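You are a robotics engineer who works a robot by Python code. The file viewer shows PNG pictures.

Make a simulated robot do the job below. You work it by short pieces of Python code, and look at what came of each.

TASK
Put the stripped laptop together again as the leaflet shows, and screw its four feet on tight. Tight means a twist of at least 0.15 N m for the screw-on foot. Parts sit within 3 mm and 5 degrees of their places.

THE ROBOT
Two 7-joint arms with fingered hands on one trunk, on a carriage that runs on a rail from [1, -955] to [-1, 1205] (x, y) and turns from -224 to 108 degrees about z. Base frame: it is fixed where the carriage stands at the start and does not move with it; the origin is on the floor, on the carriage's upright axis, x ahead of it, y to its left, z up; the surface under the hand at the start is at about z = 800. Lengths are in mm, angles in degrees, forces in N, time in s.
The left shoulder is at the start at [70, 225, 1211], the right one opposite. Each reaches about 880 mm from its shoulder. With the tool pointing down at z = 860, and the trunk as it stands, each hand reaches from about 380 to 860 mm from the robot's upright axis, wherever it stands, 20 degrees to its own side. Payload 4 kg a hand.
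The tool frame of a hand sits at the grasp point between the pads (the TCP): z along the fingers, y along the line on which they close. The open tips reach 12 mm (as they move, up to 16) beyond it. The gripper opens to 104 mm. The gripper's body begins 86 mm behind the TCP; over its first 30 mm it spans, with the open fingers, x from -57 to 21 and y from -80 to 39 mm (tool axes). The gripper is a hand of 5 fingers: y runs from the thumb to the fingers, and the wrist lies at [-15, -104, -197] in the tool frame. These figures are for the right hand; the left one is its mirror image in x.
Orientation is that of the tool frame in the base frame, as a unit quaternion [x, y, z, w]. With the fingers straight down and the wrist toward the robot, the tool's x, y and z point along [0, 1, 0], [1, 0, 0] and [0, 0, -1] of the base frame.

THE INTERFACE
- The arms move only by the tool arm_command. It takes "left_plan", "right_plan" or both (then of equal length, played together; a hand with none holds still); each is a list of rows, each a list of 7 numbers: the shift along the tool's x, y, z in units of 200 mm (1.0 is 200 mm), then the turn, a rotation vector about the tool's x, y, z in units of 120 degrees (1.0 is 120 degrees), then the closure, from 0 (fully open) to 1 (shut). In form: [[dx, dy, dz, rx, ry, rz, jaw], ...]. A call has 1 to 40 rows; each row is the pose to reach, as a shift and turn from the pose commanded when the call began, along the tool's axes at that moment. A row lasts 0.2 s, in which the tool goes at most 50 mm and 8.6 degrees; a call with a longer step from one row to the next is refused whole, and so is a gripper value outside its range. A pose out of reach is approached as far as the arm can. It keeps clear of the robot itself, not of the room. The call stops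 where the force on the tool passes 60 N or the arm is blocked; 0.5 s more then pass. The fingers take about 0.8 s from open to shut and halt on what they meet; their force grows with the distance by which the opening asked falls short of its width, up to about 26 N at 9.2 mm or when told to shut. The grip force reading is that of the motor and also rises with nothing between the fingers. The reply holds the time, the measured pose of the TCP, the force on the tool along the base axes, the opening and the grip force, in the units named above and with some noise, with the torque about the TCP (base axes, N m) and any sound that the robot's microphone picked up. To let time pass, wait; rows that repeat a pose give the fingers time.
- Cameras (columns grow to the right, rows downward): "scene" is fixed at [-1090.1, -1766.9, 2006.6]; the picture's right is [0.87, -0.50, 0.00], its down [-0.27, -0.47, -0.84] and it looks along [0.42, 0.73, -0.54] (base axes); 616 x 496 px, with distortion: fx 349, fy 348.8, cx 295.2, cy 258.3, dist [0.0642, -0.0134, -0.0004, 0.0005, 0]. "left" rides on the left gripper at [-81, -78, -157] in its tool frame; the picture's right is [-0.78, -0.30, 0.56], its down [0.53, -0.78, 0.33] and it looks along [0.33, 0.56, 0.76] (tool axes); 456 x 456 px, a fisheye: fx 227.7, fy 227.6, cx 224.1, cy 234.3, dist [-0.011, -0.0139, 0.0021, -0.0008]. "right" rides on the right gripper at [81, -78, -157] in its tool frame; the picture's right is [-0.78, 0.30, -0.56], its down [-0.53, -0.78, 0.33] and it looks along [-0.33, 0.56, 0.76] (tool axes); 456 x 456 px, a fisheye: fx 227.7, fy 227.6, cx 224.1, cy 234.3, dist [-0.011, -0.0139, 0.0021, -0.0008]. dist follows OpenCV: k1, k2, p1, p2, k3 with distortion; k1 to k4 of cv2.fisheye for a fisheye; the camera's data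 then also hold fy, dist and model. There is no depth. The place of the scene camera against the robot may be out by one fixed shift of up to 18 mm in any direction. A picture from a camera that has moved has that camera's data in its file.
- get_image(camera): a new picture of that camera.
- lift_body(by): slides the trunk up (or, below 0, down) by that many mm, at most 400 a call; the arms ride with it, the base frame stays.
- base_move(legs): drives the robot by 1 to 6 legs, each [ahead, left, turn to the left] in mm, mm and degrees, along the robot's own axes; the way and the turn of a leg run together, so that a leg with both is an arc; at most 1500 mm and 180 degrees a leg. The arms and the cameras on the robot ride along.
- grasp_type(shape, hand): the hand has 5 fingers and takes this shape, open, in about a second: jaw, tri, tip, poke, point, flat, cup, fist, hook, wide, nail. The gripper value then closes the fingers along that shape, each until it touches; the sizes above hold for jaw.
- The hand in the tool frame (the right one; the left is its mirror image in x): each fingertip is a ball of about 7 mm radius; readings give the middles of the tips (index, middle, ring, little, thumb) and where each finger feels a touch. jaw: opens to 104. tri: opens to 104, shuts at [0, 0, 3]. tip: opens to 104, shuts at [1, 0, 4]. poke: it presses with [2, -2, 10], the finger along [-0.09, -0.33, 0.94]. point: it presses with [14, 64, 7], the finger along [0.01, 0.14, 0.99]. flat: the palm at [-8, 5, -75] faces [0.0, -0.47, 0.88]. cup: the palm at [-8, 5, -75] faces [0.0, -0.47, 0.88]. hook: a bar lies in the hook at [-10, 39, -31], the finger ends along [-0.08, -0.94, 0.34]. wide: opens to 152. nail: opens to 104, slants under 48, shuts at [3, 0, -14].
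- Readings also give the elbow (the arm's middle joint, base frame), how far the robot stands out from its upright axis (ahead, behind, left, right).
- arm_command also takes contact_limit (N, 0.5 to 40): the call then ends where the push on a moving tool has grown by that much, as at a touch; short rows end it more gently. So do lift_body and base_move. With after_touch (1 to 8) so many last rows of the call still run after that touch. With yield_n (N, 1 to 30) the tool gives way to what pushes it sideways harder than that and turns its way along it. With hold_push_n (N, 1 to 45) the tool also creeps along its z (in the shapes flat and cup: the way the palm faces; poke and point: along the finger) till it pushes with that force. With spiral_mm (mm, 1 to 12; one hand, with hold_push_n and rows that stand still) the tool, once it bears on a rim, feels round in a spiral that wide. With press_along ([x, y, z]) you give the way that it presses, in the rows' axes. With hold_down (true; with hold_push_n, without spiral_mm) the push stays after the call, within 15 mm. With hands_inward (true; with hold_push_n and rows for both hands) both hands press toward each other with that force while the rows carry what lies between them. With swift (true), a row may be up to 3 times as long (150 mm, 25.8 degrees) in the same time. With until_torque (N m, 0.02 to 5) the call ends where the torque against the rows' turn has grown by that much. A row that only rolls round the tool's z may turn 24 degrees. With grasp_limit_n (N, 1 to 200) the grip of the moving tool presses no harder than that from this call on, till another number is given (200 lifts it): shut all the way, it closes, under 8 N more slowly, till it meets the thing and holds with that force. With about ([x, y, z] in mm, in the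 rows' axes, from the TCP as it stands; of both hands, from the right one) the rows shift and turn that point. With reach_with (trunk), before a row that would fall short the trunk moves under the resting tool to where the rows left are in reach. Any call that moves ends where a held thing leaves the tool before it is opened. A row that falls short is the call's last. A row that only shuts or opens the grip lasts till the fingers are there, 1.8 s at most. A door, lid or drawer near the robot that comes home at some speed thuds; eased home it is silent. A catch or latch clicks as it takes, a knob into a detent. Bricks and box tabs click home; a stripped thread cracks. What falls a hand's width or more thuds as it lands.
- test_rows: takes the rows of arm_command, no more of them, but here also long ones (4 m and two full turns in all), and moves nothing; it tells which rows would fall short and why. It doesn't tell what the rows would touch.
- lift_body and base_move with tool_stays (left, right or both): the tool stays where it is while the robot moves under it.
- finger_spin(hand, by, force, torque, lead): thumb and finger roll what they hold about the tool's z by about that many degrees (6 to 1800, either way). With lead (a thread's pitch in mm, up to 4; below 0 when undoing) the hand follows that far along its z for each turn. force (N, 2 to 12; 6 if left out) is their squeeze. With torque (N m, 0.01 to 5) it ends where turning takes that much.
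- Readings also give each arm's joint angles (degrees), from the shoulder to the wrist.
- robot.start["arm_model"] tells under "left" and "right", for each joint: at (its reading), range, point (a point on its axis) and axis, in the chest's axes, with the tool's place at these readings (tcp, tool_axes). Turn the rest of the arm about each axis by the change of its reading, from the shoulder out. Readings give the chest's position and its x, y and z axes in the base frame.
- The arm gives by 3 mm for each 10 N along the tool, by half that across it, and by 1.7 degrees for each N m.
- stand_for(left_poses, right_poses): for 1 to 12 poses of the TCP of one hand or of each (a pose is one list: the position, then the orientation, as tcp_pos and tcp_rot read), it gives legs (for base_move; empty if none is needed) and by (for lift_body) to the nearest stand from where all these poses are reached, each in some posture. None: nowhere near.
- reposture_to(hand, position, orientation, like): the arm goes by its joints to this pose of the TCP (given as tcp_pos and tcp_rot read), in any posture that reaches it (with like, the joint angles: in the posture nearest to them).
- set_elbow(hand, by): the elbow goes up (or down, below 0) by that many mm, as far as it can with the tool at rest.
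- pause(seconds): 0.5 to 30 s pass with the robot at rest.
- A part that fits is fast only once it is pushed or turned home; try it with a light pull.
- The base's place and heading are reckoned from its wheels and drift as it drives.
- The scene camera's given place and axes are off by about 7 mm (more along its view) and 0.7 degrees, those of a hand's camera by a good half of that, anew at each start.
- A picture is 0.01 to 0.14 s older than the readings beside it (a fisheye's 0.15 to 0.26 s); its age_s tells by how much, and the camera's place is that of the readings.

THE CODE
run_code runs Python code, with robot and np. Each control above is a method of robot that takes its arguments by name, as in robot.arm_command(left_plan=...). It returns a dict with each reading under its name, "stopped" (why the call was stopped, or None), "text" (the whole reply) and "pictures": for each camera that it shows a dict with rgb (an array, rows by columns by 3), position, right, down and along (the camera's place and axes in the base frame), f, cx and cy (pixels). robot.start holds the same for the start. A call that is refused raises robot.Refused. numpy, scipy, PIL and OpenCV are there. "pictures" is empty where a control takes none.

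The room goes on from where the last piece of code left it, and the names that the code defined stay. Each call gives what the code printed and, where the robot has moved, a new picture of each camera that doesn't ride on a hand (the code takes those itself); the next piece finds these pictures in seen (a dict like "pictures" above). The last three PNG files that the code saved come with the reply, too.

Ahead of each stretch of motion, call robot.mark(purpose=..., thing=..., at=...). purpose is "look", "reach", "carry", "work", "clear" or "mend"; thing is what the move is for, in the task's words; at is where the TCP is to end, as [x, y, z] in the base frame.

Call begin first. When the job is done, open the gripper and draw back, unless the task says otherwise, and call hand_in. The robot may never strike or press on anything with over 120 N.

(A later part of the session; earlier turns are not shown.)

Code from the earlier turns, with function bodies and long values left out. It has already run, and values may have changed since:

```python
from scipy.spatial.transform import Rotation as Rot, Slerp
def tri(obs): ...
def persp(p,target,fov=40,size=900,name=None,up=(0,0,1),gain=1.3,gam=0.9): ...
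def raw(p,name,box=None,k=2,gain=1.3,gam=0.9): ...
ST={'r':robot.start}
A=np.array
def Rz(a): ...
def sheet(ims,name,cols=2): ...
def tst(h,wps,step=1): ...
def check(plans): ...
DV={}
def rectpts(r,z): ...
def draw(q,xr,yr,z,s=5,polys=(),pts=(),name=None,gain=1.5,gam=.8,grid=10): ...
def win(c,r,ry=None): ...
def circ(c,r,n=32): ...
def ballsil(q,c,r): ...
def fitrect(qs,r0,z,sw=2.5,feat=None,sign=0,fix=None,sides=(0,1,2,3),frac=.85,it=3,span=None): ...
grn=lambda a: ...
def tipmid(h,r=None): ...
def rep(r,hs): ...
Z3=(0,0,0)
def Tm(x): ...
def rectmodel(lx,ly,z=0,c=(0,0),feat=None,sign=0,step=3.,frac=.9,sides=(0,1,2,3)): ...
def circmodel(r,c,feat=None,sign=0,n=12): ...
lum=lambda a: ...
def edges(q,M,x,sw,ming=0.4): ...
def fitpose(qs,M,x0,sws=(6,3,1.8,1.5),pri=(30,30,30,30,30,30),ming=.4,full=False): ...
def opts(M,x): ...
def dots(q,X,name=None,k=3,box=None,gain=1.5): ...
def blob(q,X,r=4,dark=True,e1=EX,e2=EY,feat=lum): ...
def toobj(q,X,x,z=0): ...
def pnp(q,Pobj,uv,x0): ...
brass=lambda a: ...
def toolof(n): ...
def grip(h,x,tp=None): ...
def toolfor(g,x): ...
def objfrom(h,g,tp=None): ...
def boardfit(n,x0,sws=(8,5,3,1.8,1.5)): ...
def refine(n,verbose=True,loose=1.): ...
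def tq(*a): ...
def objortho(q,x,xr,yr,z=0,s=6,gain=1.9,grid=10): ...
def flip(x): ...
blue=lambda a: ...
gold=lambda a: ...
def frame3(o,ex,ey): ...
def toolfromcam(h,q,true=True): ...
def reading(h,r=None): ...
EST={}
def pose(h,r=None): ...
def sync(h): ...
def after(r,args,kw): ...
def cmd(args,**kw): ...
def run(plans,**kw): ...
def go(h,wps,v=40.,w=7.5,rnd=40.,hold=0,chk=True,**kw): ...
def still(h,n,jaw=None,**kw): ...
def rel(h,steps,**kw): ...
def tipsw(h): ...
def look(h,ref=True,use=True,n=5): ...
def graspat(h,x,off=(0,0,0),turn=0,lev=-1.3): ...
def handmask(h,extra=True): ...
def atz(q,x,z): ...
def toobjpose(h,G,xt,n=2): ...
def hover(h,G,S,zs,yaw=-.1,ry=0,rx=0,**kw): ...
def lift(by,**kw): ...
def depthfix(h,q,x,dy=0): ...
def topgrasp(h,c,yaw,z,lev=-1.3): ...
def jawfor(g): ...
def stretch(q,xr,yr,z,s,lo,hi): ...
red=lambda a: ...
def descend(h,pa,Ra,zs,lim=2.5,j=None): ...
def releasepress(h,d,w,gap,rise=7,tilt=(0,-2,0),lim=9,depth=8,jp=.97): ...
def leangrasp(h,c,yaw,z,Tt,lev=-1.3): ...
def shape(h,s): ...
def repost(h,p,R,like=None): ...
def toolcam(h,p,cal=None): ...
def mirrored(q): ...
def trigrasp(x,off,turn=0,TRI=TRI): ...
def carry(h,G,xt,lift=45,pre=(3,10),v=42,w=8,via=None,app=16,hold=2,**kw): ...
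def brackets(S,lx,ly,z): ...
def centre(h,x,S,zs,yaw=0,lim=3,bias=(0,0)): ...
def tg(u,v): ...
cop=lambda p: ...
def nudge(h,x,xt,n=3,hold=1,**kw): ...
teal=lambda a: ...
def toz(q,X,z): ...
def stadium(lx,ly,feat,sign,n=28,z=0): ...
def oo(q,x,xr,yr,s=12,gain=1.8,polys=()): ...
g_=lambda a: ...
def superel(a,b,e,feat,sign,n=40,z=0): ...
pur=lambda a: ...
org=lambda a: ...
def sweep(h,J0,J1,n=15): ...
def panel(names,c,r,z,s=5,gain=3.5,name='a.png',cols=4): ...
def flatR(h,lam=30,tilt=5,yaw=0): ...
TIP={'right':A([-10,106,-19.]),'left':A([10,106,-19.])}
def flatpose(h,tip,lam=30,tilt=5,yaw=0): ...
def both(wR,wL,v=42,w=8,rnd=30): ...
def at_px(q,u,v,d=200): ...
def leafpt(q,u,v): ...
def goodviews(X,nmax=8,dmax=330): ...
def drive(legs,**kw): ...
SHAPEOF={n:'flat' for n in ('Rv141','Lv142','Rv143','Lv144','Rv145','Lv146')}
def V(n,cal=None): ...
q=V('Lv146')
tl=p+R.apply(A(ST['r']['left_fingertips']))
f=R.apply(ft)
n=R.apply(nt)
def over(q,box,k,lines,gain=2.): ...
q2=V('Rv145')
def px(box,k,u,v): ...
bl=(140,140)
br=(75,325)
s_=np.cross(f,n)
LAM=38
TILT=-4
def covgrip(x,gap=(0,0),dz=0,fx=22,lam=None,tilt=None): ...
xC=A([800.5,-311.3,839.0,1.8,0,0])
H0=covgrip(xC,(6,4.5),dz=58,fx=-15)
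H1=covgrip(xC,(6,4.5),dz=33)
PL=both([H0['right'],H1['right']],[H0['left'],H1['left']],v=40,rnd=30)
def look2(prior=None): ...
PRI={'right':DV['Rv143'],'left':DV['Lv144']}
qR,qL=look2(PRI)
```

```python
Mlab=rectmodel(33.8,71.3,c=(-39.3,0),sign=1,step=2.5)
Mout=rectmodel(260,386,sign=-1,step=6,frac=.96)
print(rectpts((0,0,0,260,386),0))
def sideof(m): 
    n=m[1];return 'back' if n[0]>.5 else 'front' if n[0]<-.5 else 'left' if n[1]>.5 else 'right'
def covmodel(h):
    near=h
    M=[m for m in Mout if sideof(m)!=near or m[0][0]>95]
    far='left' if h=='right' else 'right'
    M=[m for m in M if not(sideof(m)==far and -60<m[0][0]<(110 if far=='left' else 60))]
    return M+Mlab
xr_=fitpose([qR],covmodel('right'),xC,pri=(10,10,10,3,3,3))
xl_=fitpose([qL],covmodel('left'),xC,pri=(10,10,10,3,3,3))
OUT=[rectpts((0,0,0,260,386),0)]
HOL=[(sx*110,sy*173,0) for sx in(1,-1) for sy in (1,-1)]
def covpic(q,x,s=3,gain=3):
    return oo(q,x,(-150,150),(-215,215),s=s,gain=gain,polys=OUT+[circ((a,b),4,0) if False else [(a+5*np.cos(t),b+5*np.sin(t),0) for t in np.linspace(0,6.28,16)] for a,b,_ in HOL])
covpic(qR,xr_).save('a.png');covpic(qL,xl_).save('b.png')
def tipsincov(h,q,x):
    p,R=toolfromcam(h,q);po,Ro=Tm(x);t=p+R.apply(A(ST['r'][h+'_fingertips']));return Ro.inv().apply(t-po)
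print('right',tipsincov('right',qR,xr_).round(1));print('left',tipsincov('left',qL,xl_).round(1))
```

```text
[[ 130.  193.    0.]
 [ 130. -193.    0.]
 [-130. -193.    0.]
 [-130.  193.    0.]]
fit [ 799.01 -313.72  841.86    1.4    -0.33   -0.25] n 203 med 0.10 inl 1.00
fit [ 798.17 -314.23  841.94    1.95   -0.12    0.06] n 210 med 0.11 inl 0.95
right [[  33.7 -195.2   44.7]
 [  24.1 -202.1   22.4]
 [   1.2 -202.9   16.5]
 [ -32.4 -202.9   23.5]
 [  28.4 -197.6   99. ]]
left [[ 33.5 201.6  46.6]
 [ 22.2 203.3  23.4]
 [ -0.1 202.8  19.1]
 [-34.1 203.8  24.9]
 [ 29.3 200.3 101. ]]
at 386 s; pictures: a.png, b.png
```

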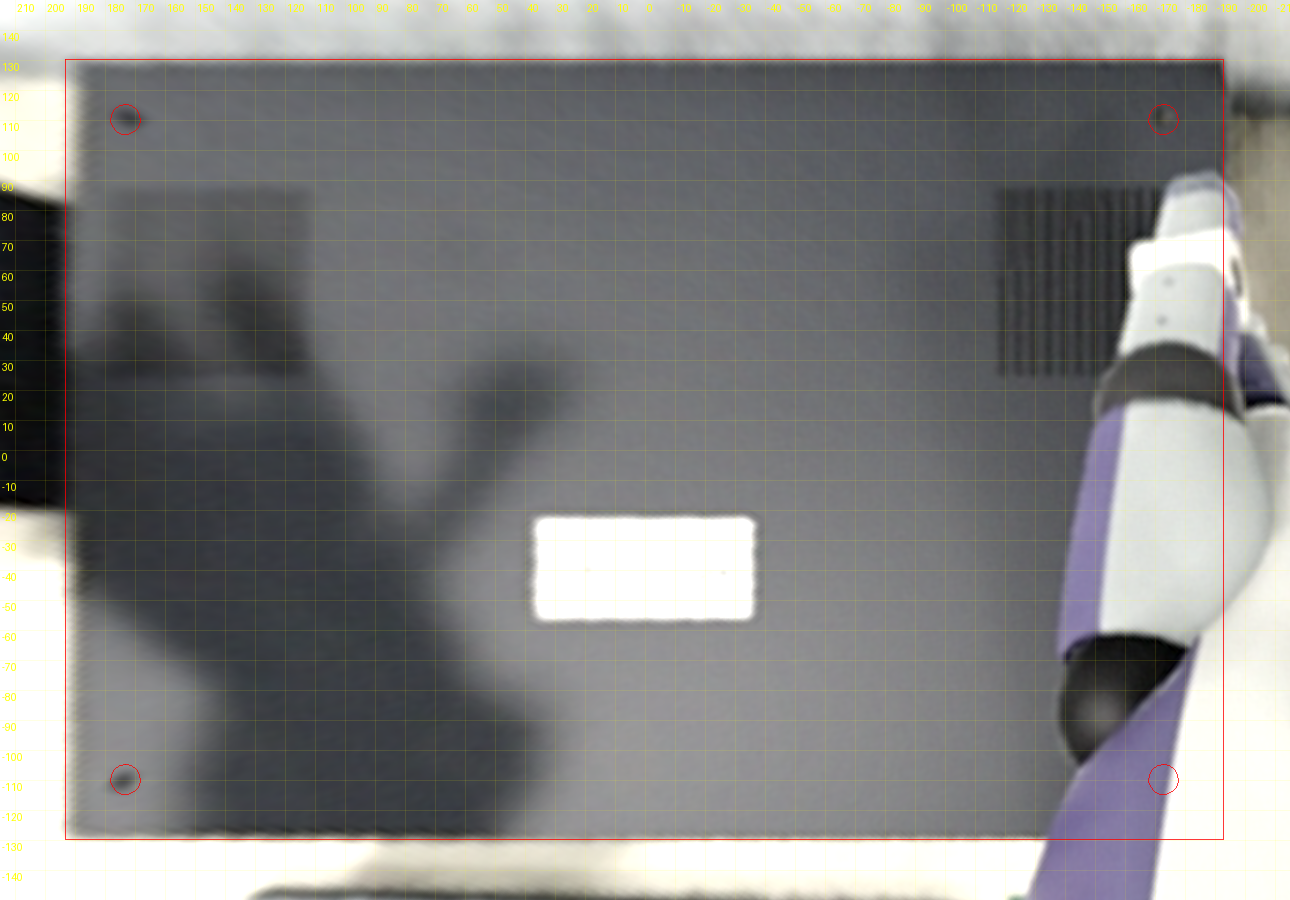

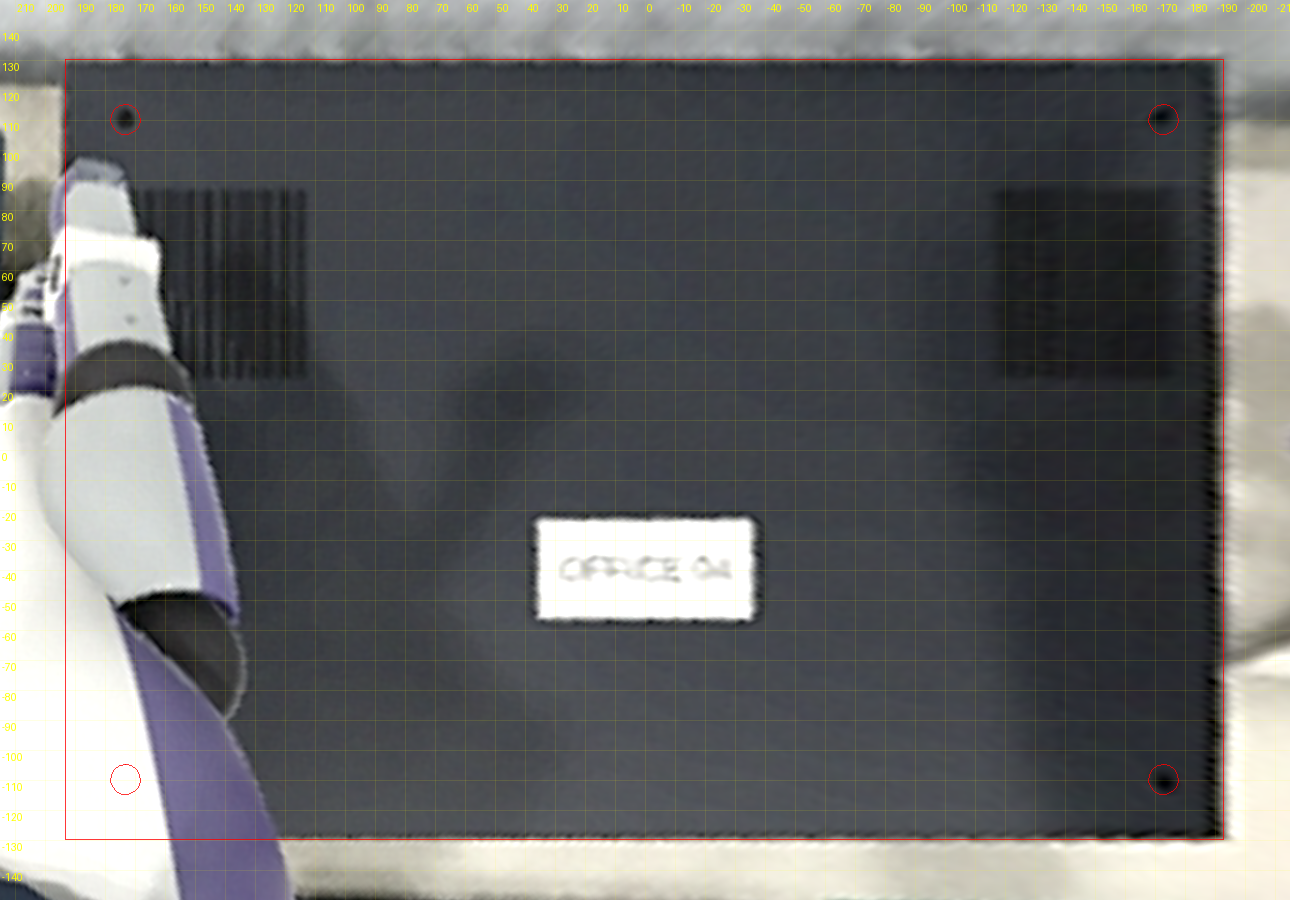

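```python
def rel2(stR,stL,**kw):
    args={}
    for h,steps in (('right',stR),('left',stL)):
        p0,R0_=pose(h)
        args[h+'_plan']=[[*map(float,R0_.inv().apply(A(d,float))/200),*map(float,R0_.inv().apply(A(w,float))/120),0.] for d,w in steps]
    return cmd(args,**kw)
sync('right');sync('left')
dR=A([-1.5,-0.8,-28.6]);dL=A([0,-0.8,-30.3])
r=rel2([(dR*k,Z3) for k in (.3,.6,.85,1)],[(dL*k,Z3) for k in (.3,.6,.85,1)],contact_limit=5)
print(r['text'][:300])
qR,qL=look2(PRI)
xr_=fitpose([qR],covmodel('right'),xr_,pri=(10,10,10,3,3,3));xl_=fitpose([qL],covmodel('left'),xl_,pri=(10,10,10,3,3,3))
print('right',tipsincov('right',qR,xr_).round(1));print('left',tipsincov('left',qL,xl_).round(1))
sheet([raw(qL,None,k=2,gain=1.8),raw(qR,None,k=2,gain=1.8)],'a.png',cols=2)
```

```text
t 387.9 stopped: stopped in row 3 (left hand): the force on the tool changed by as much as was asked; the commanded pose now lies on the row's line, as far along as the tool got 
  right [ 780.6 -443.7  919.4] yaw/ry/rx [-54.4 -15.   63.6] F [-0.3, 0.5, -0.5] T [0.0, -0.02, 0.02] gap 0.0 gf 0.1 J [53, 13, -26, 51, 49, -61, 84]
  left [ 773.4 -182.7  922.4] yaw/ry/rx [ 56.2 -18.8 -63.1] F [1.5, -3.0, -0.6] T [-0.17, -0.05, -0.13] gap 0.0 gf 0.0 J [54, 24, -44, 61, 55, -54, 103]
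    left_touch [None, None, [33.2, 74.9, -54.8], None, None]
   jaw 0.000 index [ 10.9  93.4 -21.3] thumb [ 40.1  55.1 -46.8]
   jaw 0.000 index [-11.5  96.1 -23.9] thumb [-41.6  57.1 -47.3]
clock: 387.9
left_tcp_pos: [773.4, -182.7, 922.4]
left_tcp_rot: [0.163, 0.829, -0.453, 0.283]
left_wrist_force: [1.5, -3.0, -0.6]
left_torque: [-0.17, -0.05, -0.13]
left_finger_gap: 0.0
left_grasp_force: 0.0
left_shape: flat
left_fingertips: [[-11.5, 96.1, -23.9], [11.0, 106.3, -20.2], [32.9, 97.5, 
  view Rv149 tool by camera [ 780.63 -443.94  919.58] minus tracked [ 0.01 -0.12  0.09] [ 0.07  0.04 -0.01]
  view Lv150 tool by camera [ 774.35 -183.41  920.94] minus tracked [ 0.48 -0.36 -0.73] [-0.08 -0.08 -0.05]
fit [ 798.12 -312.21  841.55    1.67   -0.29   -0.2 ] n 204 med 0.12 inl 0.99
fit [ 798.92 -312.93  841.5     1.76   -0.25   -0.1 ] n 211 med 0.10 inl 0.94
right [[  31.9 -199.2   30.9]
 [  22.5 -204.6    8.6]
 [  -0.3 -205.3    2.7]
 [ -33.9 -205.1    9.7]
 [  27.  -200.2   85.2]]
left [[ 34.6 199.   32.5]
 [ 23.4 202.   10.3]
 [  0.6 200.7   4. ]
 [-33.1 201.   10.9]
 [ 30.4 197.7  86.9]]
at 388 s; pictures: scene, a.png
```

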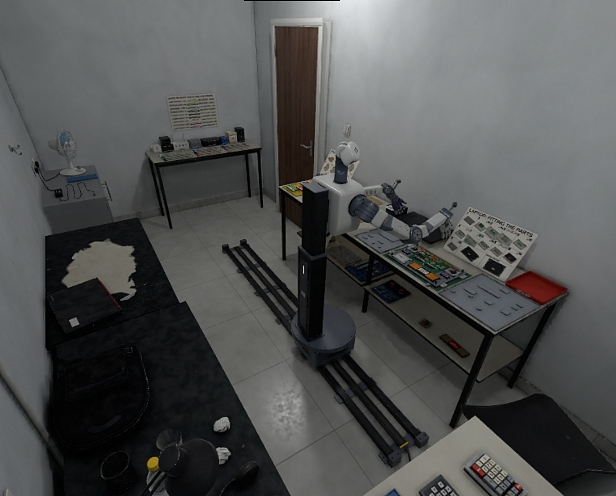

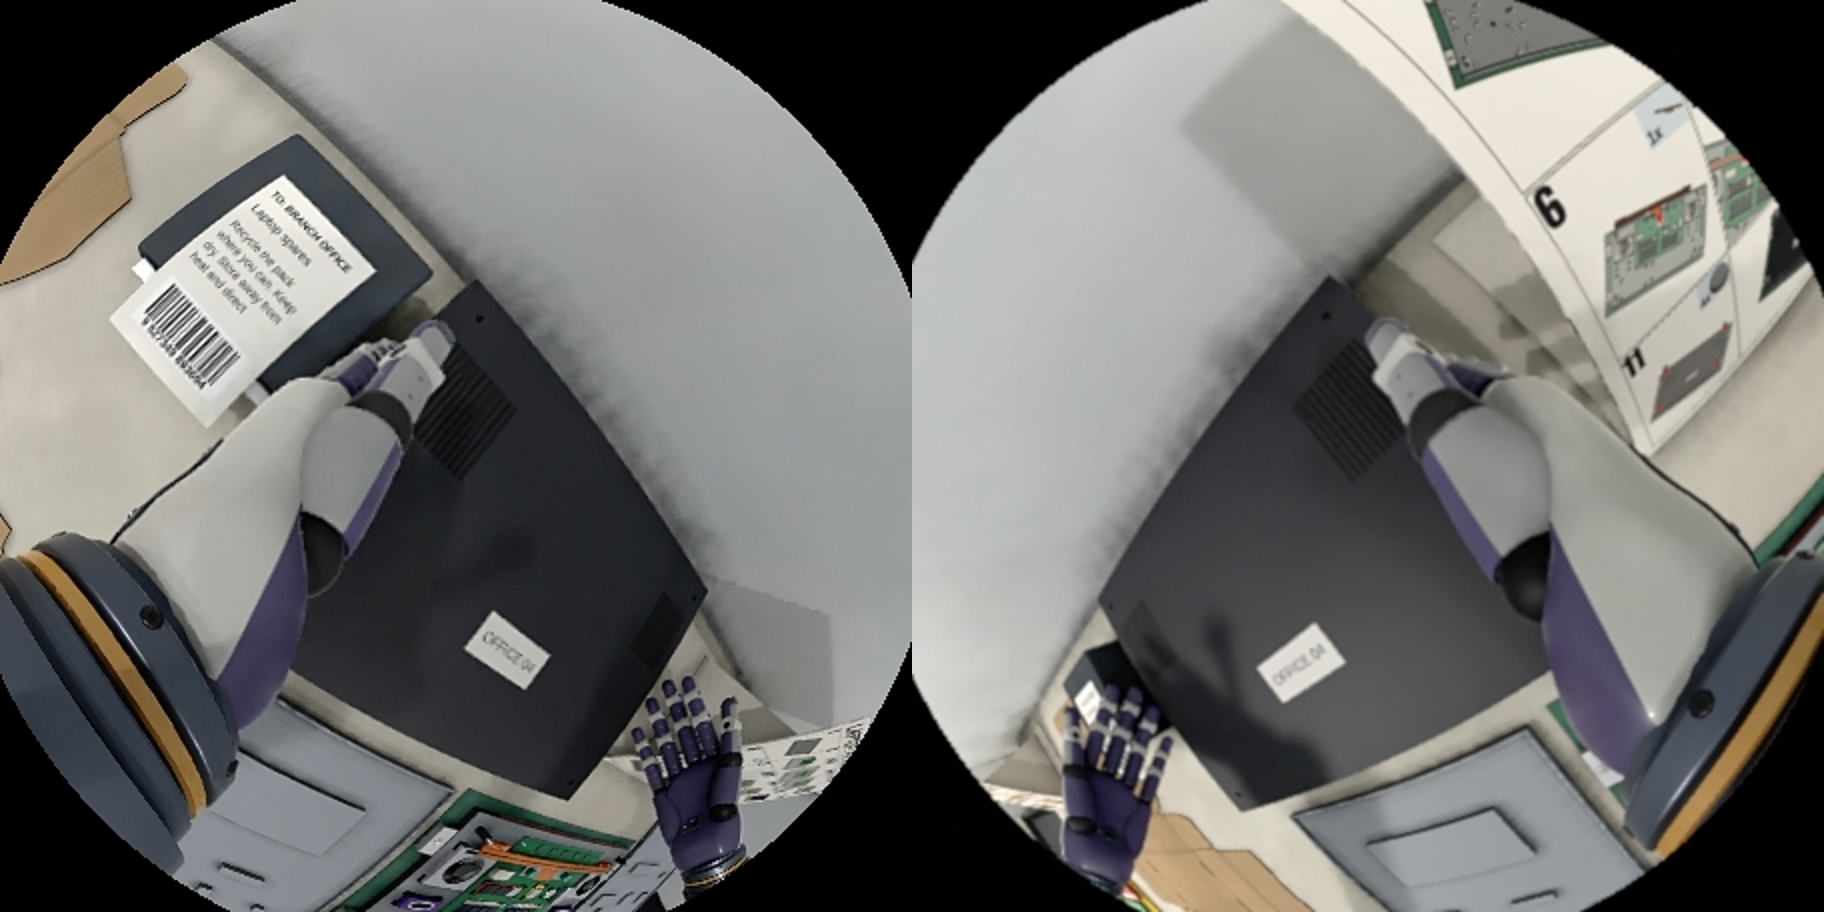

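```python
p,R=toolfromcam('left',qL);po,Ro=Tm(xl_)
Xt=p+R.apply([33.2,74.9,-54.8]);print('touch world',Xt.round(1),'in cover',Ro.inv().apply(Xt-po).round(1))
print(ST['r']['left_fingertips'])
xx=xl_.copy();xx[2]+=30
a=oo(qL,xx,(-60,140),(160,260),s=5,gain=3);b=oo(qL,xl_,(-60,140),(160,260),s=5,gain=3)
xx2=xr_.copy();xx2[2]+=30
c=oo(qR,xx2,(-60,140),(160,260),s=5,gain=3)
sheet([a,b,c],'a.png',cols=3)
persp(qR,(790,-105,865),fov=22,size=900,name='b.png',gain=2.5)
```

```text
touch world [771.  -97.4 873.4] in cover [-21.2 216.2  32.4]
[[-11.5, 96.1, -23.9], [11.0, 106.3, -20.2], [32.9, 97.5, -23.0], [55.2, 74.9, -36.0], [-41.6, 57.1, -47.3]]
at 388 s; pictures: a.png, b.png
```

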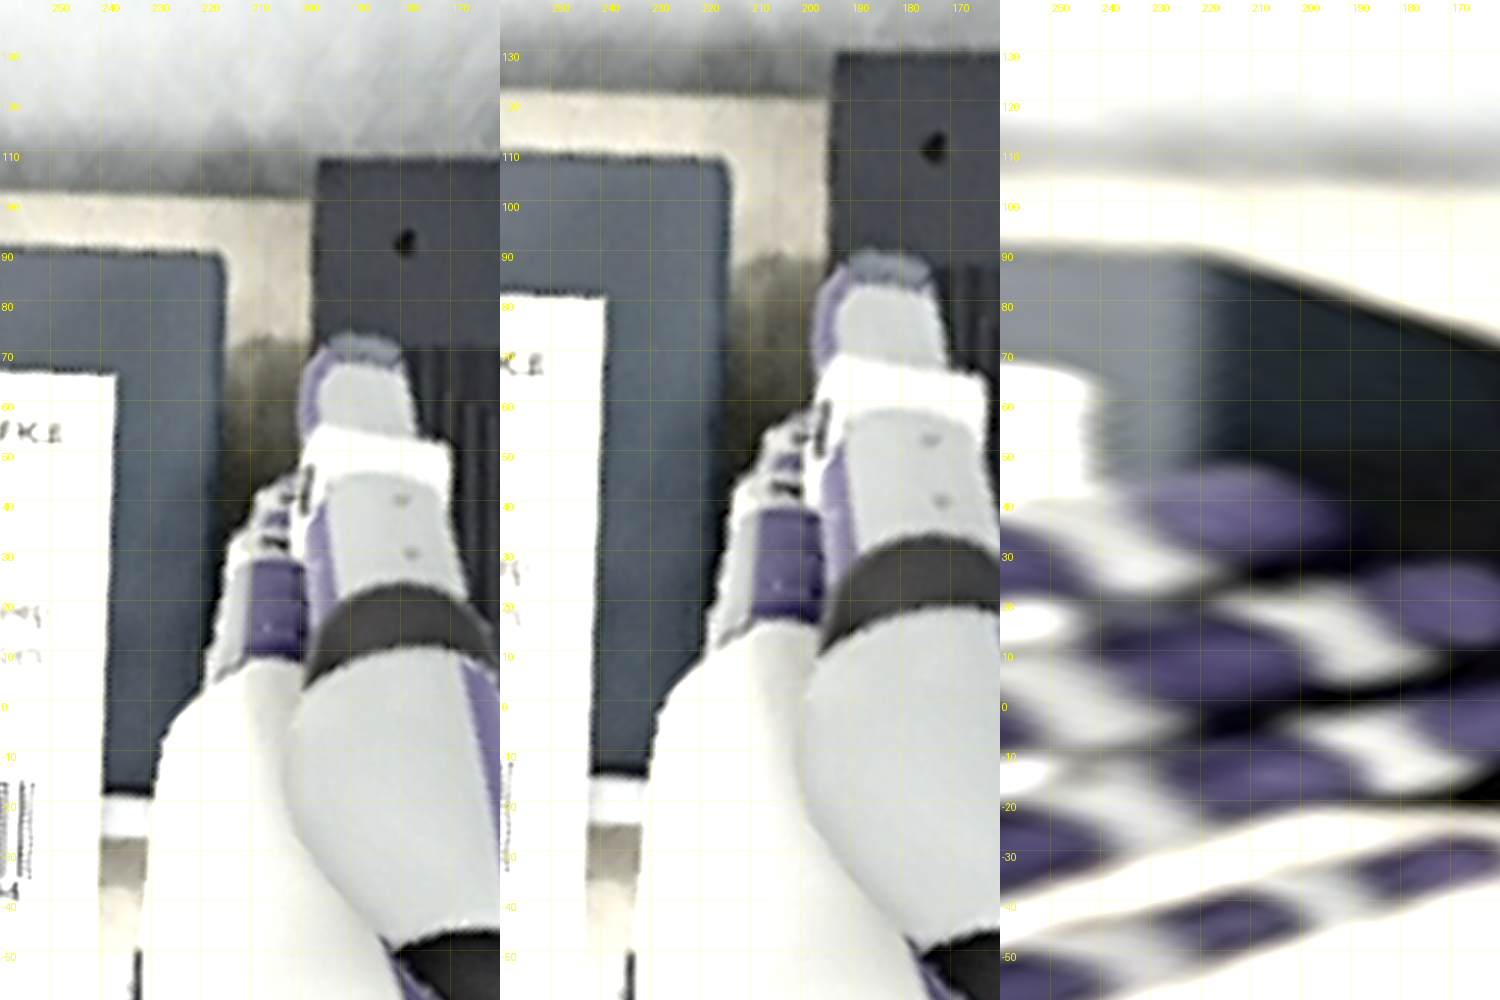

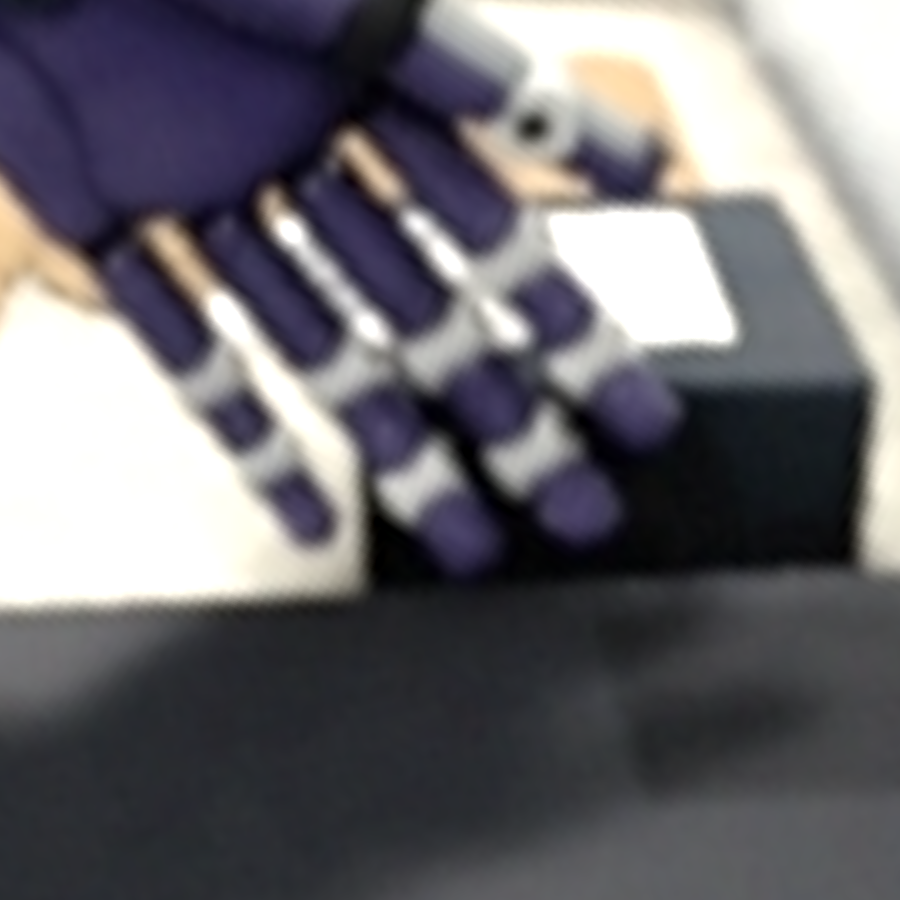

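```python
def about_steps(h,pt_tool,seq):
    """seq: (shift of the point, rotvec deg) -> TCP steps"""
    p,R=pose(h);c=R.apply(pt_tool);out=[]
    for d,w in seq:
        Q=Rot.from_rotvec(np.radians(w));out.append((A(d,float)+c-Q.apply(c),A(w,float)))
    return out
ringL=A([32.9,97.5,-23.]);ringR=A([-32.1,97.9,-23.6])
sL=about_steps('left',ringL,[((0,0,-1),(4,0,0)),((0,0,-5),(5,0,0)),((0,-.5,-11),(5,0,0)),((0,-1.,-16.8),(5,0,0))])
sR=about_steps('right',ringR,[((0,0,-1),(-4,0,0)),((0,.5,-5),(-5,0,0)),((0,1,-10),(-5,0,0)),((0,1.5,-15.1),(-5,0,0))])
r=rel2(sR,sL,contact_limit=6)
qR,qL=look2(PRI)
xr_=fitpose([qR],covmodel('right'),xr_,pri=(10,10,10,3,3,3));xl_=fitpose([qL],covmodel('left'),xl_,pri=(10,10,10,3,3,3))
print('right',tipsincov('right',qR,xr_).round(1));print('left',tipsincov('left',qL,xl_).round(1))
sheet([persp(qR,(790,-115,850),fov=22,size=700,gain=2.5),persp(qL,(800,-505,850),fov=22,size=700,gain=2.5)],'a.png',cols=2)
```

```text
t 389.4 stopped: None 
  right [ 782.1 -436.7  897.5] yaw/ry/rx [-54.7 -15.   58.9] F [-1.1, -0.6, 0.6] T [-0.01, -0.02, 0.0] gap 0.0 gf 0.0 J [54, 12, -29, 49, 44, -59, 85]
  left [ 774.5 -188.8  898.8] yaw/ry/rx [ 55.9 -18.8 -57.8] F [-0.1, -4.5, 1.5] T [0.01, 0.02, -0.04] gap 0.0 gf 0.1 J [54, 22, -47, 60, 50, -54, 104]
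    left_touch [None, [11.2, 76.7, -58.1], None, None, None]
   jaw 0.000 index [ 10.9  93.4 -21.3] thumb [ 40.1  55.1 -46.8]
   jaw 0.000 index [-11.5  96.1 -23.9] thumb [-41.6  57.1 -47.3]
  view Rv151 tool by camera [ 780.27 -436.55  899.07] minus tracked [-0.35 -0.45  1.17] [ 0.35  0.14 -0.06]
  view Lv152 tool by camera [ 773.79 -188.32  898.71] minus tracked [-0.08  1.98  0.4 ] [ 0.3  -0.26 -0.06]
fit [ 798.32 -311.95  842.3     1.66   -0.38   -0.09] n 205 med 0.11 inl 1.00
fit [ 799.01 -313.12  841.52    1.79   -0.07   -0.02] n 212 med 0.09 inl 0.90
right [[  31.3 -195.6   15.5]
 [  21.8 -202.8   -6.3]
 [  -1.1 -204.1  -11.9]
 [ -34.6 -203.2   -4.7]
 [  26.7 -192.    69.7]]
left [[ 34.  198.5  17. ]
 [ 23.2 200.5  -4.5]
 [ -0.5 206.7 -12.5]
 [-33.4 202.5  -5. ]
 [ 29.4 192.1  71. ]]
at 389 s; pictures: scene, a.png
```

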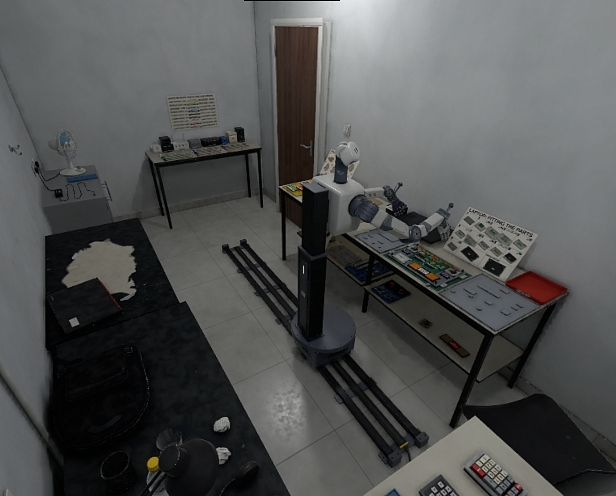

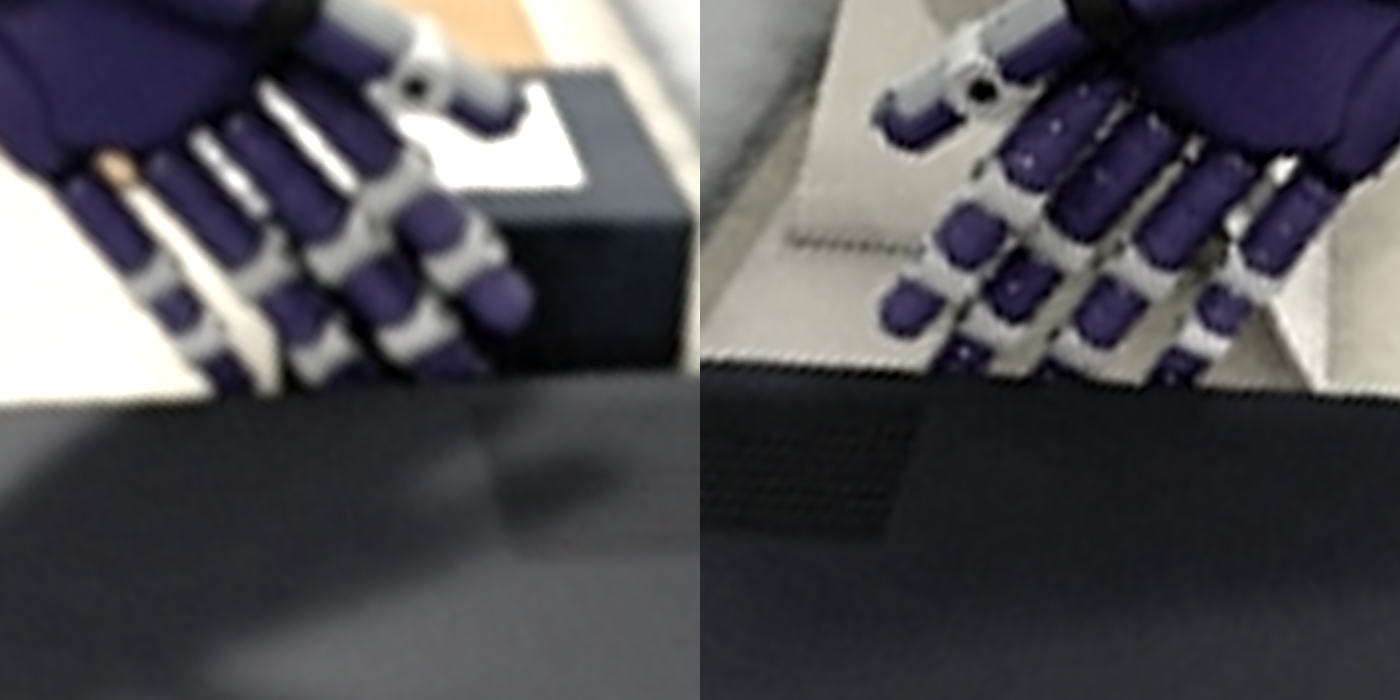

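```python
print(ST['r']['left_fingertips'],ST['r']['right_fingertips'])
st=[((0,-1.5,0),Z3),((0,-3,0),Z3)]+[((0,-3,0),Z3)]*4
r=rel2(st,st,hands_inward=True,hold_push_n=14)
print(r['text'])
qR,qL=look2(PRI)
xr_=fitpose([qR],covmodel('right'),xr_,pri=(10,10,10,3,3,3));xl_=fitpose([qL],covmodel('left'),xl_,pri=(10,10,10,3,3,3))
print('right',tipsincov('right',qR,xr_).round(1));print('left',tipsincov('left',qL,xl_).round(1))
sheet([persp(qR,(790,-115,850),fov=22,size=700,gain=2.5),persp(qL,(800,-505,850),fov=22,size=700,gain=2.5)],'a.png',cols=2)
```

```text
[[-11.5, 96.1, -23.9], [10.4, 104.4, -17.9], [34.5, 99.9, -25.9], [55.2, 74.9, -36.0], [-41.6, 57.1, -47.3]] [[10.9, 93.4, -21.3], [-10.4, 106.0, -19.0], [-32.1, 97.9, -23.6], [-54.4, 74.9, -36.0], [40.1, 55.1, -46.8]]
t 391.1 stopped: None 
  right [ 780.3 -428.7  897. ] yaw/ry/rx [-54.7 -15.5  56.9] F [-0.6, -12.1, -0.9] T [-0.67, -0.04, -0.14] gap 0.0 gf 0.1 J [54, 11, -30, 50, 41, -59, 87]
    right_mean force [0.15, -8.87, -0.4]
    right_touch [None, [-10.1, 104.5, -18.4], [-31.5, 96.2, -22.6], [-55.3, 74.6, -35.9], None]
  left [ 776.1 -201.6  895.7] yaw/ry/rx [ 56.5 -19.2 -56. ] F [0.4, 12.4, 0.5] T [0.74, 0.03, 0.14] gap 0.0 gf 0.0 J [55, 20, -48, 59, 46, -55, 107]
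    left_mean force [-0.27, 9.46, 0.33]
    left_touch [None, [9.8, 105.2, -18.9], [31.6, 96.6, -23.3], [55.5, 73.1, -36.1], None]
   jaw 0.000 index [ 10.9  93.4 -21.3] thumb [ 40.1  55.1 -46.8]
   jaw 0.000 index [-11.5  96.1 -23.9] thumb [-41.6  57.1 -47.3]
clock: 391.1
left_tcp_pos: [776.1, -201.6, 895.7]
left_tcp_rot: [0.176, 0.856, -0.401, 0.274]
left_wrist_force: [0.4, 12.4, 0.5]
left_mean force: [-0.27, 9.46, 0.33]
left_torque: [0.74, 0.03, 0.14]
left_finger_gap: 0.0
left_grasp_force: 0.0
left_shape: flat
left_fingertips: [[-11.5, 96.1, -23.9], [11.5, 107.9, -21.6], [33.4, 99.0, -26.5], [54.5, 76.4, -38.7], [-41.6, 57.1, -47.3]]
left_touch: [-, [9.8, 105.2, -18.9], [31.6, 96.6, -23.3], [55.5, 73.1, -36.1], -]
left_joint angles: [54.8, 20.5, -47.9, 59.4, 46.3, -54.9, 106.9]
left_elbow: [351.0, 17.5, 1044.2]
right_tcp_pos: [780.3, -428.7, 897.0]
right_tcp_rot: [0.85, 0.203, 0.256, -0.414]
right_wrist_force: [-0.6, -12.1, -0.9]
right_mean force: [0.15, -8.87, -0.4]
right_torque: [-0.67, -0.04, -0.14]
right_finger_gap: 0.0
right_grasp_force: 0.1
right_shape: flat
right_fingertips: [[10.9, 93.4, -21.3], [-11.6, 108.6, -22.6], [-32.9, 98.8, -25.8], [-54.4, 77.1, -39.5], [40.1, 55.1, -46.8]]
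right_touch: [-, [-10.1, 104.5, -18.4], [-31.5, 96.2, -22.6], [-55.3, 74.6, -35.9], -]
right_joint angles: [53.5, 11.0, -29.7, 49.9, 41.0, -59.4, 87.3]
right_elbow: [345.4, -592.9, 1031.7]
left joints allow a turn about the tool's z of: [50.0, -40.0]
right joints allow a turn about the tool's z of: [30.0, -50.0]
trunk travel left (down, up): [-714.0, 226.0]
robot x, y, heading: [-3.5, -306.8, -1.3]
stands out: [851.0, 228.0, 1733.0, 873.0]
chest position: [0.8, -306.4, 1219.9]
chest axes: [[0.9998, -0.0222, -0.0002], [0.0222, 0.9998, 0.0], [0.0002, 0.0, 1.0]]
  view Rv153 tool by camera [ 780.26 -427.45  897.19] minus tracked [-0.02  0.63  0.1 ] [ 0.04 -0.07  0.03]
  view Lv154 tool by camera [ 774.29 -202.12  896.16] minus tracked [-0.91 -0.26  0.23] [-0.03 -0.   -0.02]
fit [ 798.27 -314.65  841.99    1.76   -0.49   -0.18] n 202 med 0.11 inl 1.00
fit [ 798.89 -314.65  841.51    1.92   -0.11    0.19] n 211 med 0.11 inl 0.89
right [[  31.1 -185.6   16.3]
 [  21.  -198.    -5.6]
 [  -2.1 -197.   -10.8]
 [ -34.7 -197.4   -3.4]
 [  26.4 -180.2   70.4]]
left [[ 33.7 187.8  15.6]
 [ 22.6 195.5  -6.6]
 [ -0.9 196.4 -12. ]
 [-33.3 194.9  -4.9]
 [ 29.5 180.1  69.4]]
at 391 s; pictures: scene, a.png
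```

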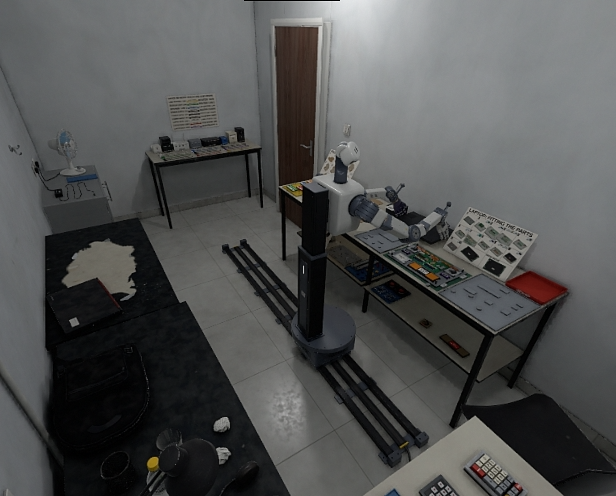

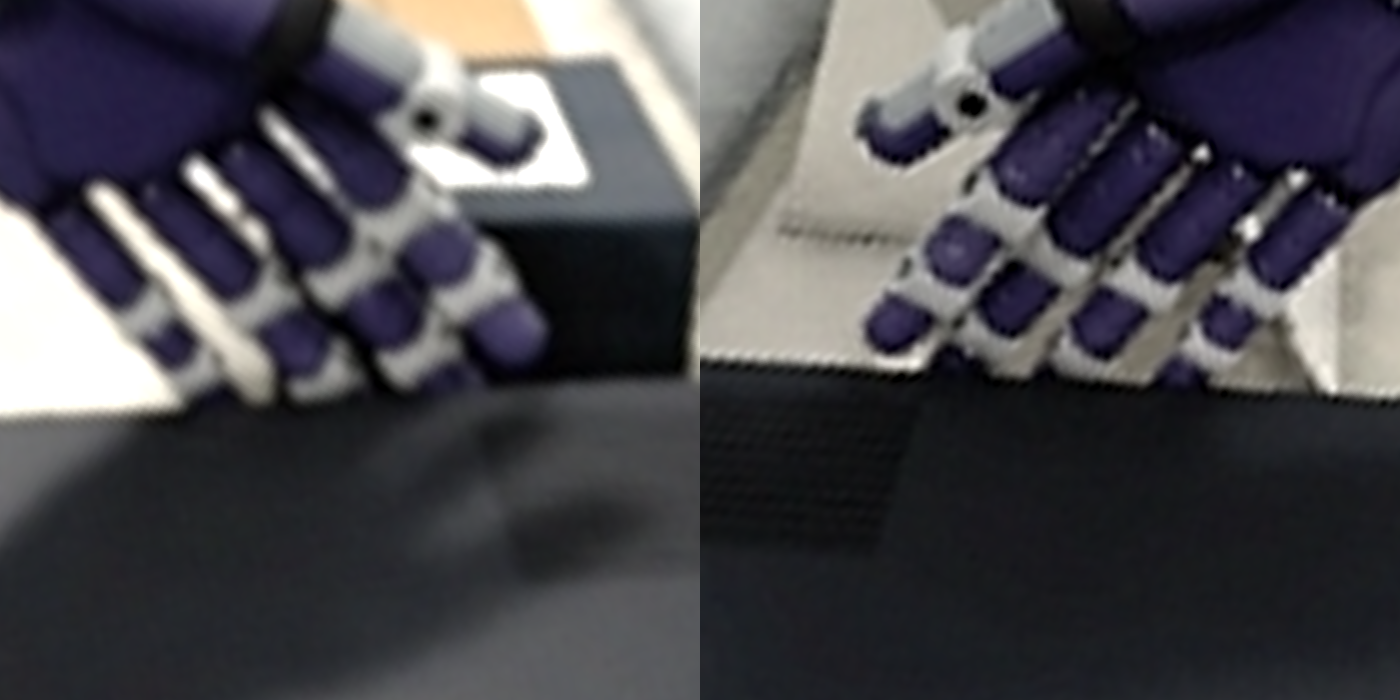

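```python
robot.mark(purpose='carry',thing='cover',at=[470.,-753.,889.])
def abt():
    (pr,Rr),(pl,Rl)=pose('right'),pose('left')
    return [float(v) for v in Rr.inv().apply(COVMID-pr)]
COVMID=(xr_[:3]+xl_[:3])/2-[0,0,7]
st=[((0,0,z),Z3) for z in (2,7,15,25,34,38,38,38)]
r=rel2(st,st,hands_inward=True,hold_push_n=14,about=abt())
qR,qL=look2(PRI)
xr_=fitpose([qR],covmodel('right'),xr_+[0,0,38,0,0,0],pri=(10,10,10,3,3,3));xl_=fitpose([qL],covmodel('left'),xl_+[0,0,38,0,0,0],pri=(10,10,10,3,3,3))
print('right',tipsincov('right',qR,xr_).round(1));print('left',tipsincov('left',qL,xl_).round(1))
sheet([raw(qL,None,k=2,gain=1.8),raw(qR,None,k=2,gain=1.8)],'a.png',cols=2)
```

```text
t 393.2 stopped: None 
  right [ 782.3 -430.8  933.3] yaw/ry/rx [-55.1 -15.8  56.5] F [0.1, -15.5, -1.8] T [-0.83, 0.06, -0.3] gap 0.0 gf 0.0 J [55, 12, -29, 54, 40, -65, 90]
    right_mean force [0.37, -14.7, -1.25]
    right_touch [None, [-10.6, 102.9, -16.6], [-31.3, 93.6, -19.6], [-54.5, 73.2, -32.4], None]
  left [ 775.5 -198.3  931.5] yaw/ry/rx [ 56.8 -19.4 -55.6] F [-0.6, 15.4, -1.9] T [0.76, -0.01, 0.31] gap 0.0 gf 0.1 J [57, 22, -47, 63, 46, -60, 108]
    left_mean force [-0.24, 15.01, -1.05]
    left_touch [None, [9.9, 98.6, -18.6], [32.2, 93.6, -19.6], [53.6, 73.0, -32.5], None]
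   jaw 0.000 index [ 11.   94.2 -21.6] thumb [ 40.1  55.1 -46.8]
   jaw 0.000 index [-11.5  96.1 -23.9] thumb [-41.6  57.1 -47.3]
  view Rv155 tool by camera [ 780.46 -430.12  934.22] minus tracked [-0.92  0.34  0.46] [-0.03  0.03 -0.  ]
  view Lv156 tool by camera [ 776.5  -198.71  931.43] minus tracked [ 0.5  -0.2  -0.04] [-0.09  0.03  0.05]
fit [ 797.9  -314.18  879.2     1.53    0.3    -0.4 ] n 192 med 0.11 inl 0.98
fit [ 800.31 -315.68  878.92    1.9     0.2    -0.23] n 211 med 0.11 inl 0.89
right [[  31.6 -190.1   15.9]
 [  21.1 -197.6   -5.5]
 [  -2.4 -198.9  -11.8]
 [ -35.7 -197.4   -5.2]
 [  26.1 -183.8   70.1]]
left [[ 33.8 192.8  15.1]
 [ 23.8 196.9  -6.4]
 [ -0.1 197.1 -12.9]
 [-31.8 195.4  -6.2]
 [ 29.5 184.4  68.9]]
at 393 s; pictures: scene, a.png
```

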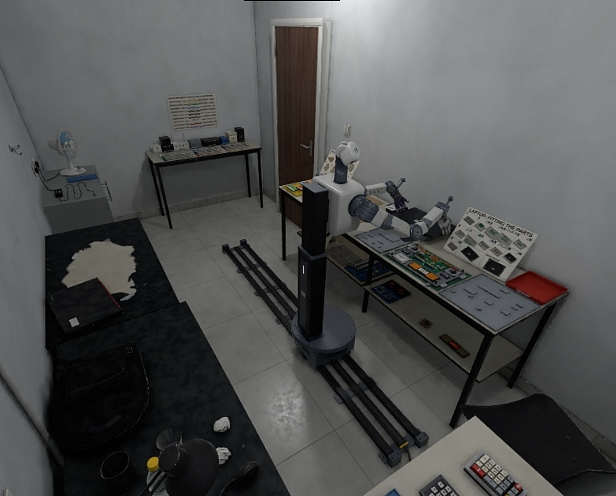

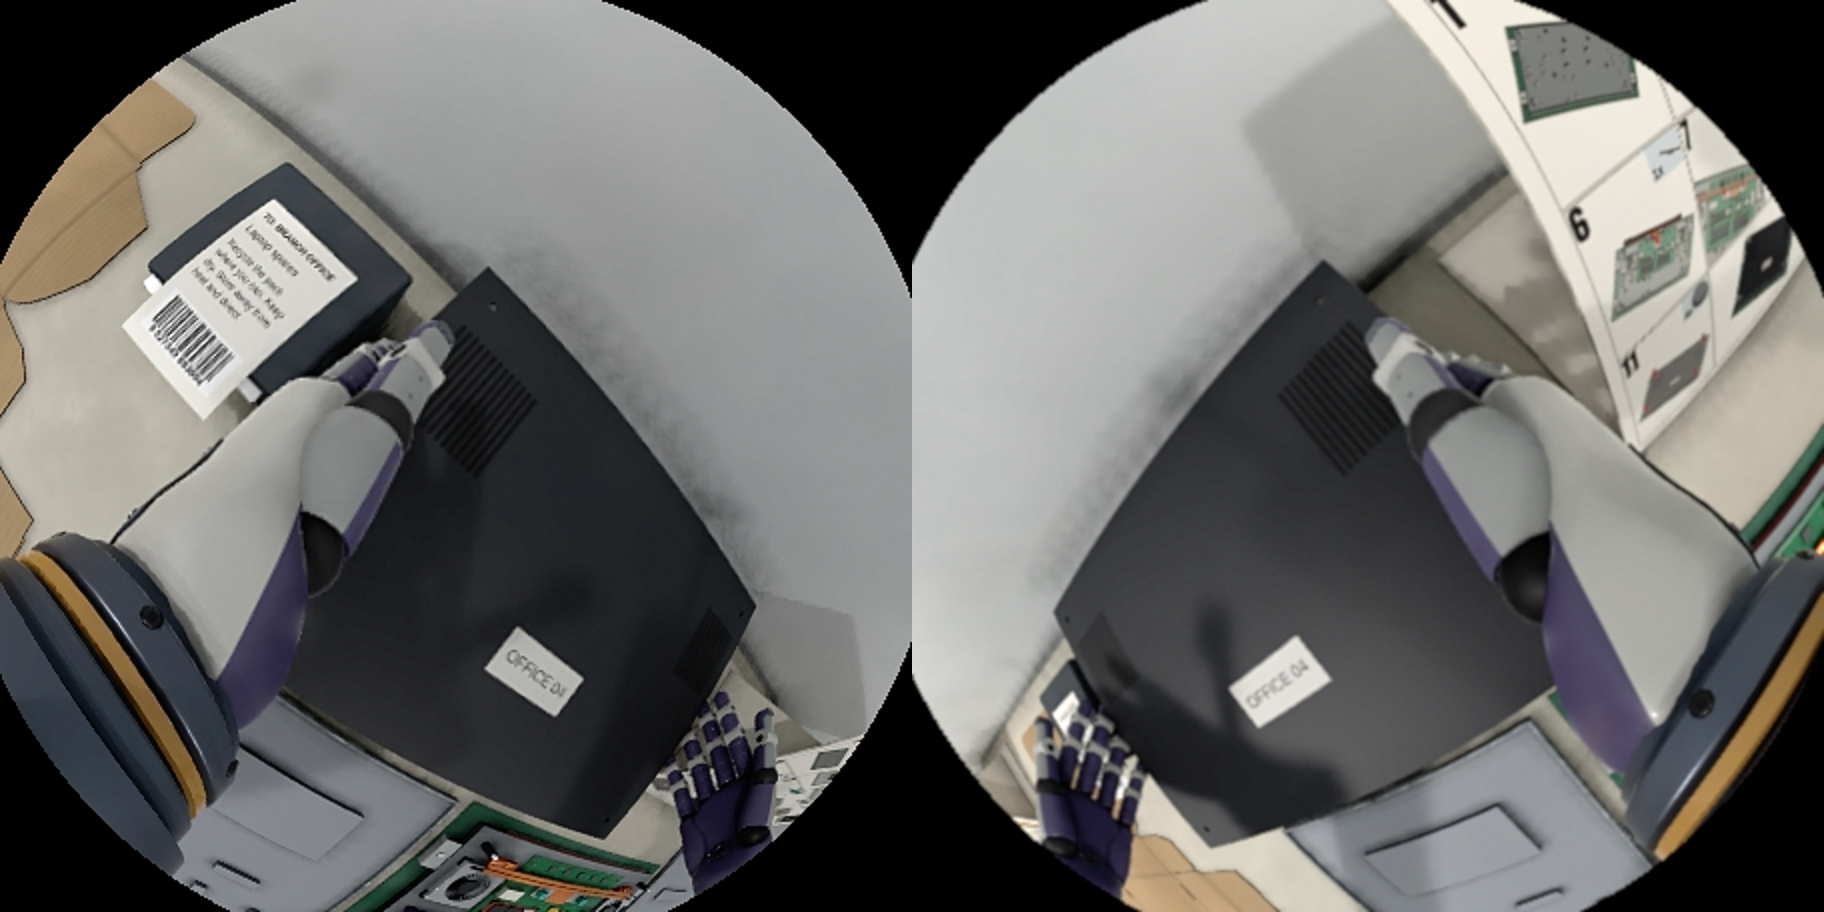

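```python
COVMID=(xr_[:3]+xl_[:3])/2-[0,0,7]
wts=A([.25,.6,.9,1,1,1,1,1,1,1,.9,.6,.3]);s=np.cumsum(wts)/wts.sum()
st=[((-308.5*k,0,-2*k),(0,0,-1.7*k)) for k in s];st+=[st[-1]]*2
# reach test
for h in ('right','left'):
    p,R=pose(h);print(h,tst(h,[(COVMID+A(d)+Rz(w[2]).apply(p-COVMID),Rz(w[2])*R) for d,w in st]))
r=rel2(st,st,hands_inward=True,hold_push_n=14,about=abt())
qR,qL=look2(PRI)
dd=A([-308.5,0,-2,-1.7,0,0])
xr_=fitpose([qR],covmodel('right'),xr_+dd,pri=(10,10,10,3,3,3),sws=(9,6,3,1.8,1.5));xl_=fitpose([qL],covmodel('left'),xl_+dd,pri=(10,10,10,3,3,3),sws=(9,6,3,1.8,1.5))
print('right',tipsincov('right',qR,xr_).round(1));print('left',tipsincov('left',qL,xl_).round(1))
sheet([raw(qL,None,k=2,gain=1.8),raw(qR,None,k=2,gain=1.8)],'a.png',cols=2)
```

```text
right every row is in reach
left every row is in reach
t 396.8 stopped: None 
  right [ 470.2 -428.   932.4] yaw/ry/rx [-55.9 -17.2  56.4] F [-0.1, -13.7, -0.7] T [-0.71, 0.01, -0.27] gap 0.0 gf 0.2 J [9, 32, -22, 132, 30, -85, 118]
    right_mean force [0.2, -14.11, -1.06]
    right_touch [None, [-9.9, 103.1, -16.7], [-32.1, 95.4, -21.0], [-54.3, 73.1, -33.5], None]
  left [ 468.  -198.6  929. ] yaw/ry/rx [ 55.5 -18.1 -56. ] F [-0.1, 14.3, -1.2] T [0.72, 0.04, 0.26] gap 0.0 gf 0.0 J [20, 48, -41, 134, 29, -76, 140]
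    left_mean force [-0.68, 14.18, -1.15]
    left_touch [None, [9.9, 102.5, -17.2], [31.8, 93.7, -20.5], [54.1, 73.4, -34.2], None]
   jaw 0.000 index [ 10.4  93.8 -21.8] thumb [ 40.1  55.1 -46.8]
   jaw 0.000 index [-11.5  96.1 -23.9] thumb [-41.6  57.1 -47.3]
  view Rv157 tool by camera [ 469.33 -428.52  932.44] minus tracked [-0.44 -0.26  0.02] [ 0.04 -0.03  0.02]
  view Lv158 tool by camera [ 470.38 -197.94  930.11] minus tracked [1.19 0.33 0.56] [ 0.   -0.04  0.02]
fit [ 489.72 -313.82  877.16    0.01    0.49   -0.33] n 204 med 0.11 inl 1.00
fit [ 490.72 -314.62  877.15    0.13    0.63   -0.16] n 206 med 0.10 inl 0.92
right [[  31.  -189.2   16.3]
 [  21.6 -198.4   -5.4]
 [  -1.6 -199.2  -10.5]
 [ -34.3 -198.1   -5.2]
 [  25.8 -183.1   70.6]]
left [[ 33.8 191.9  16.2]
 [ 22.6 197.4  -5.6]
 [ -0.2 198.1 -11.7]
 [-32.8 196.1  -6.8]
 [ 28.7 183.4  69.9]]
at 397 s; pictures: scene, a.png
```

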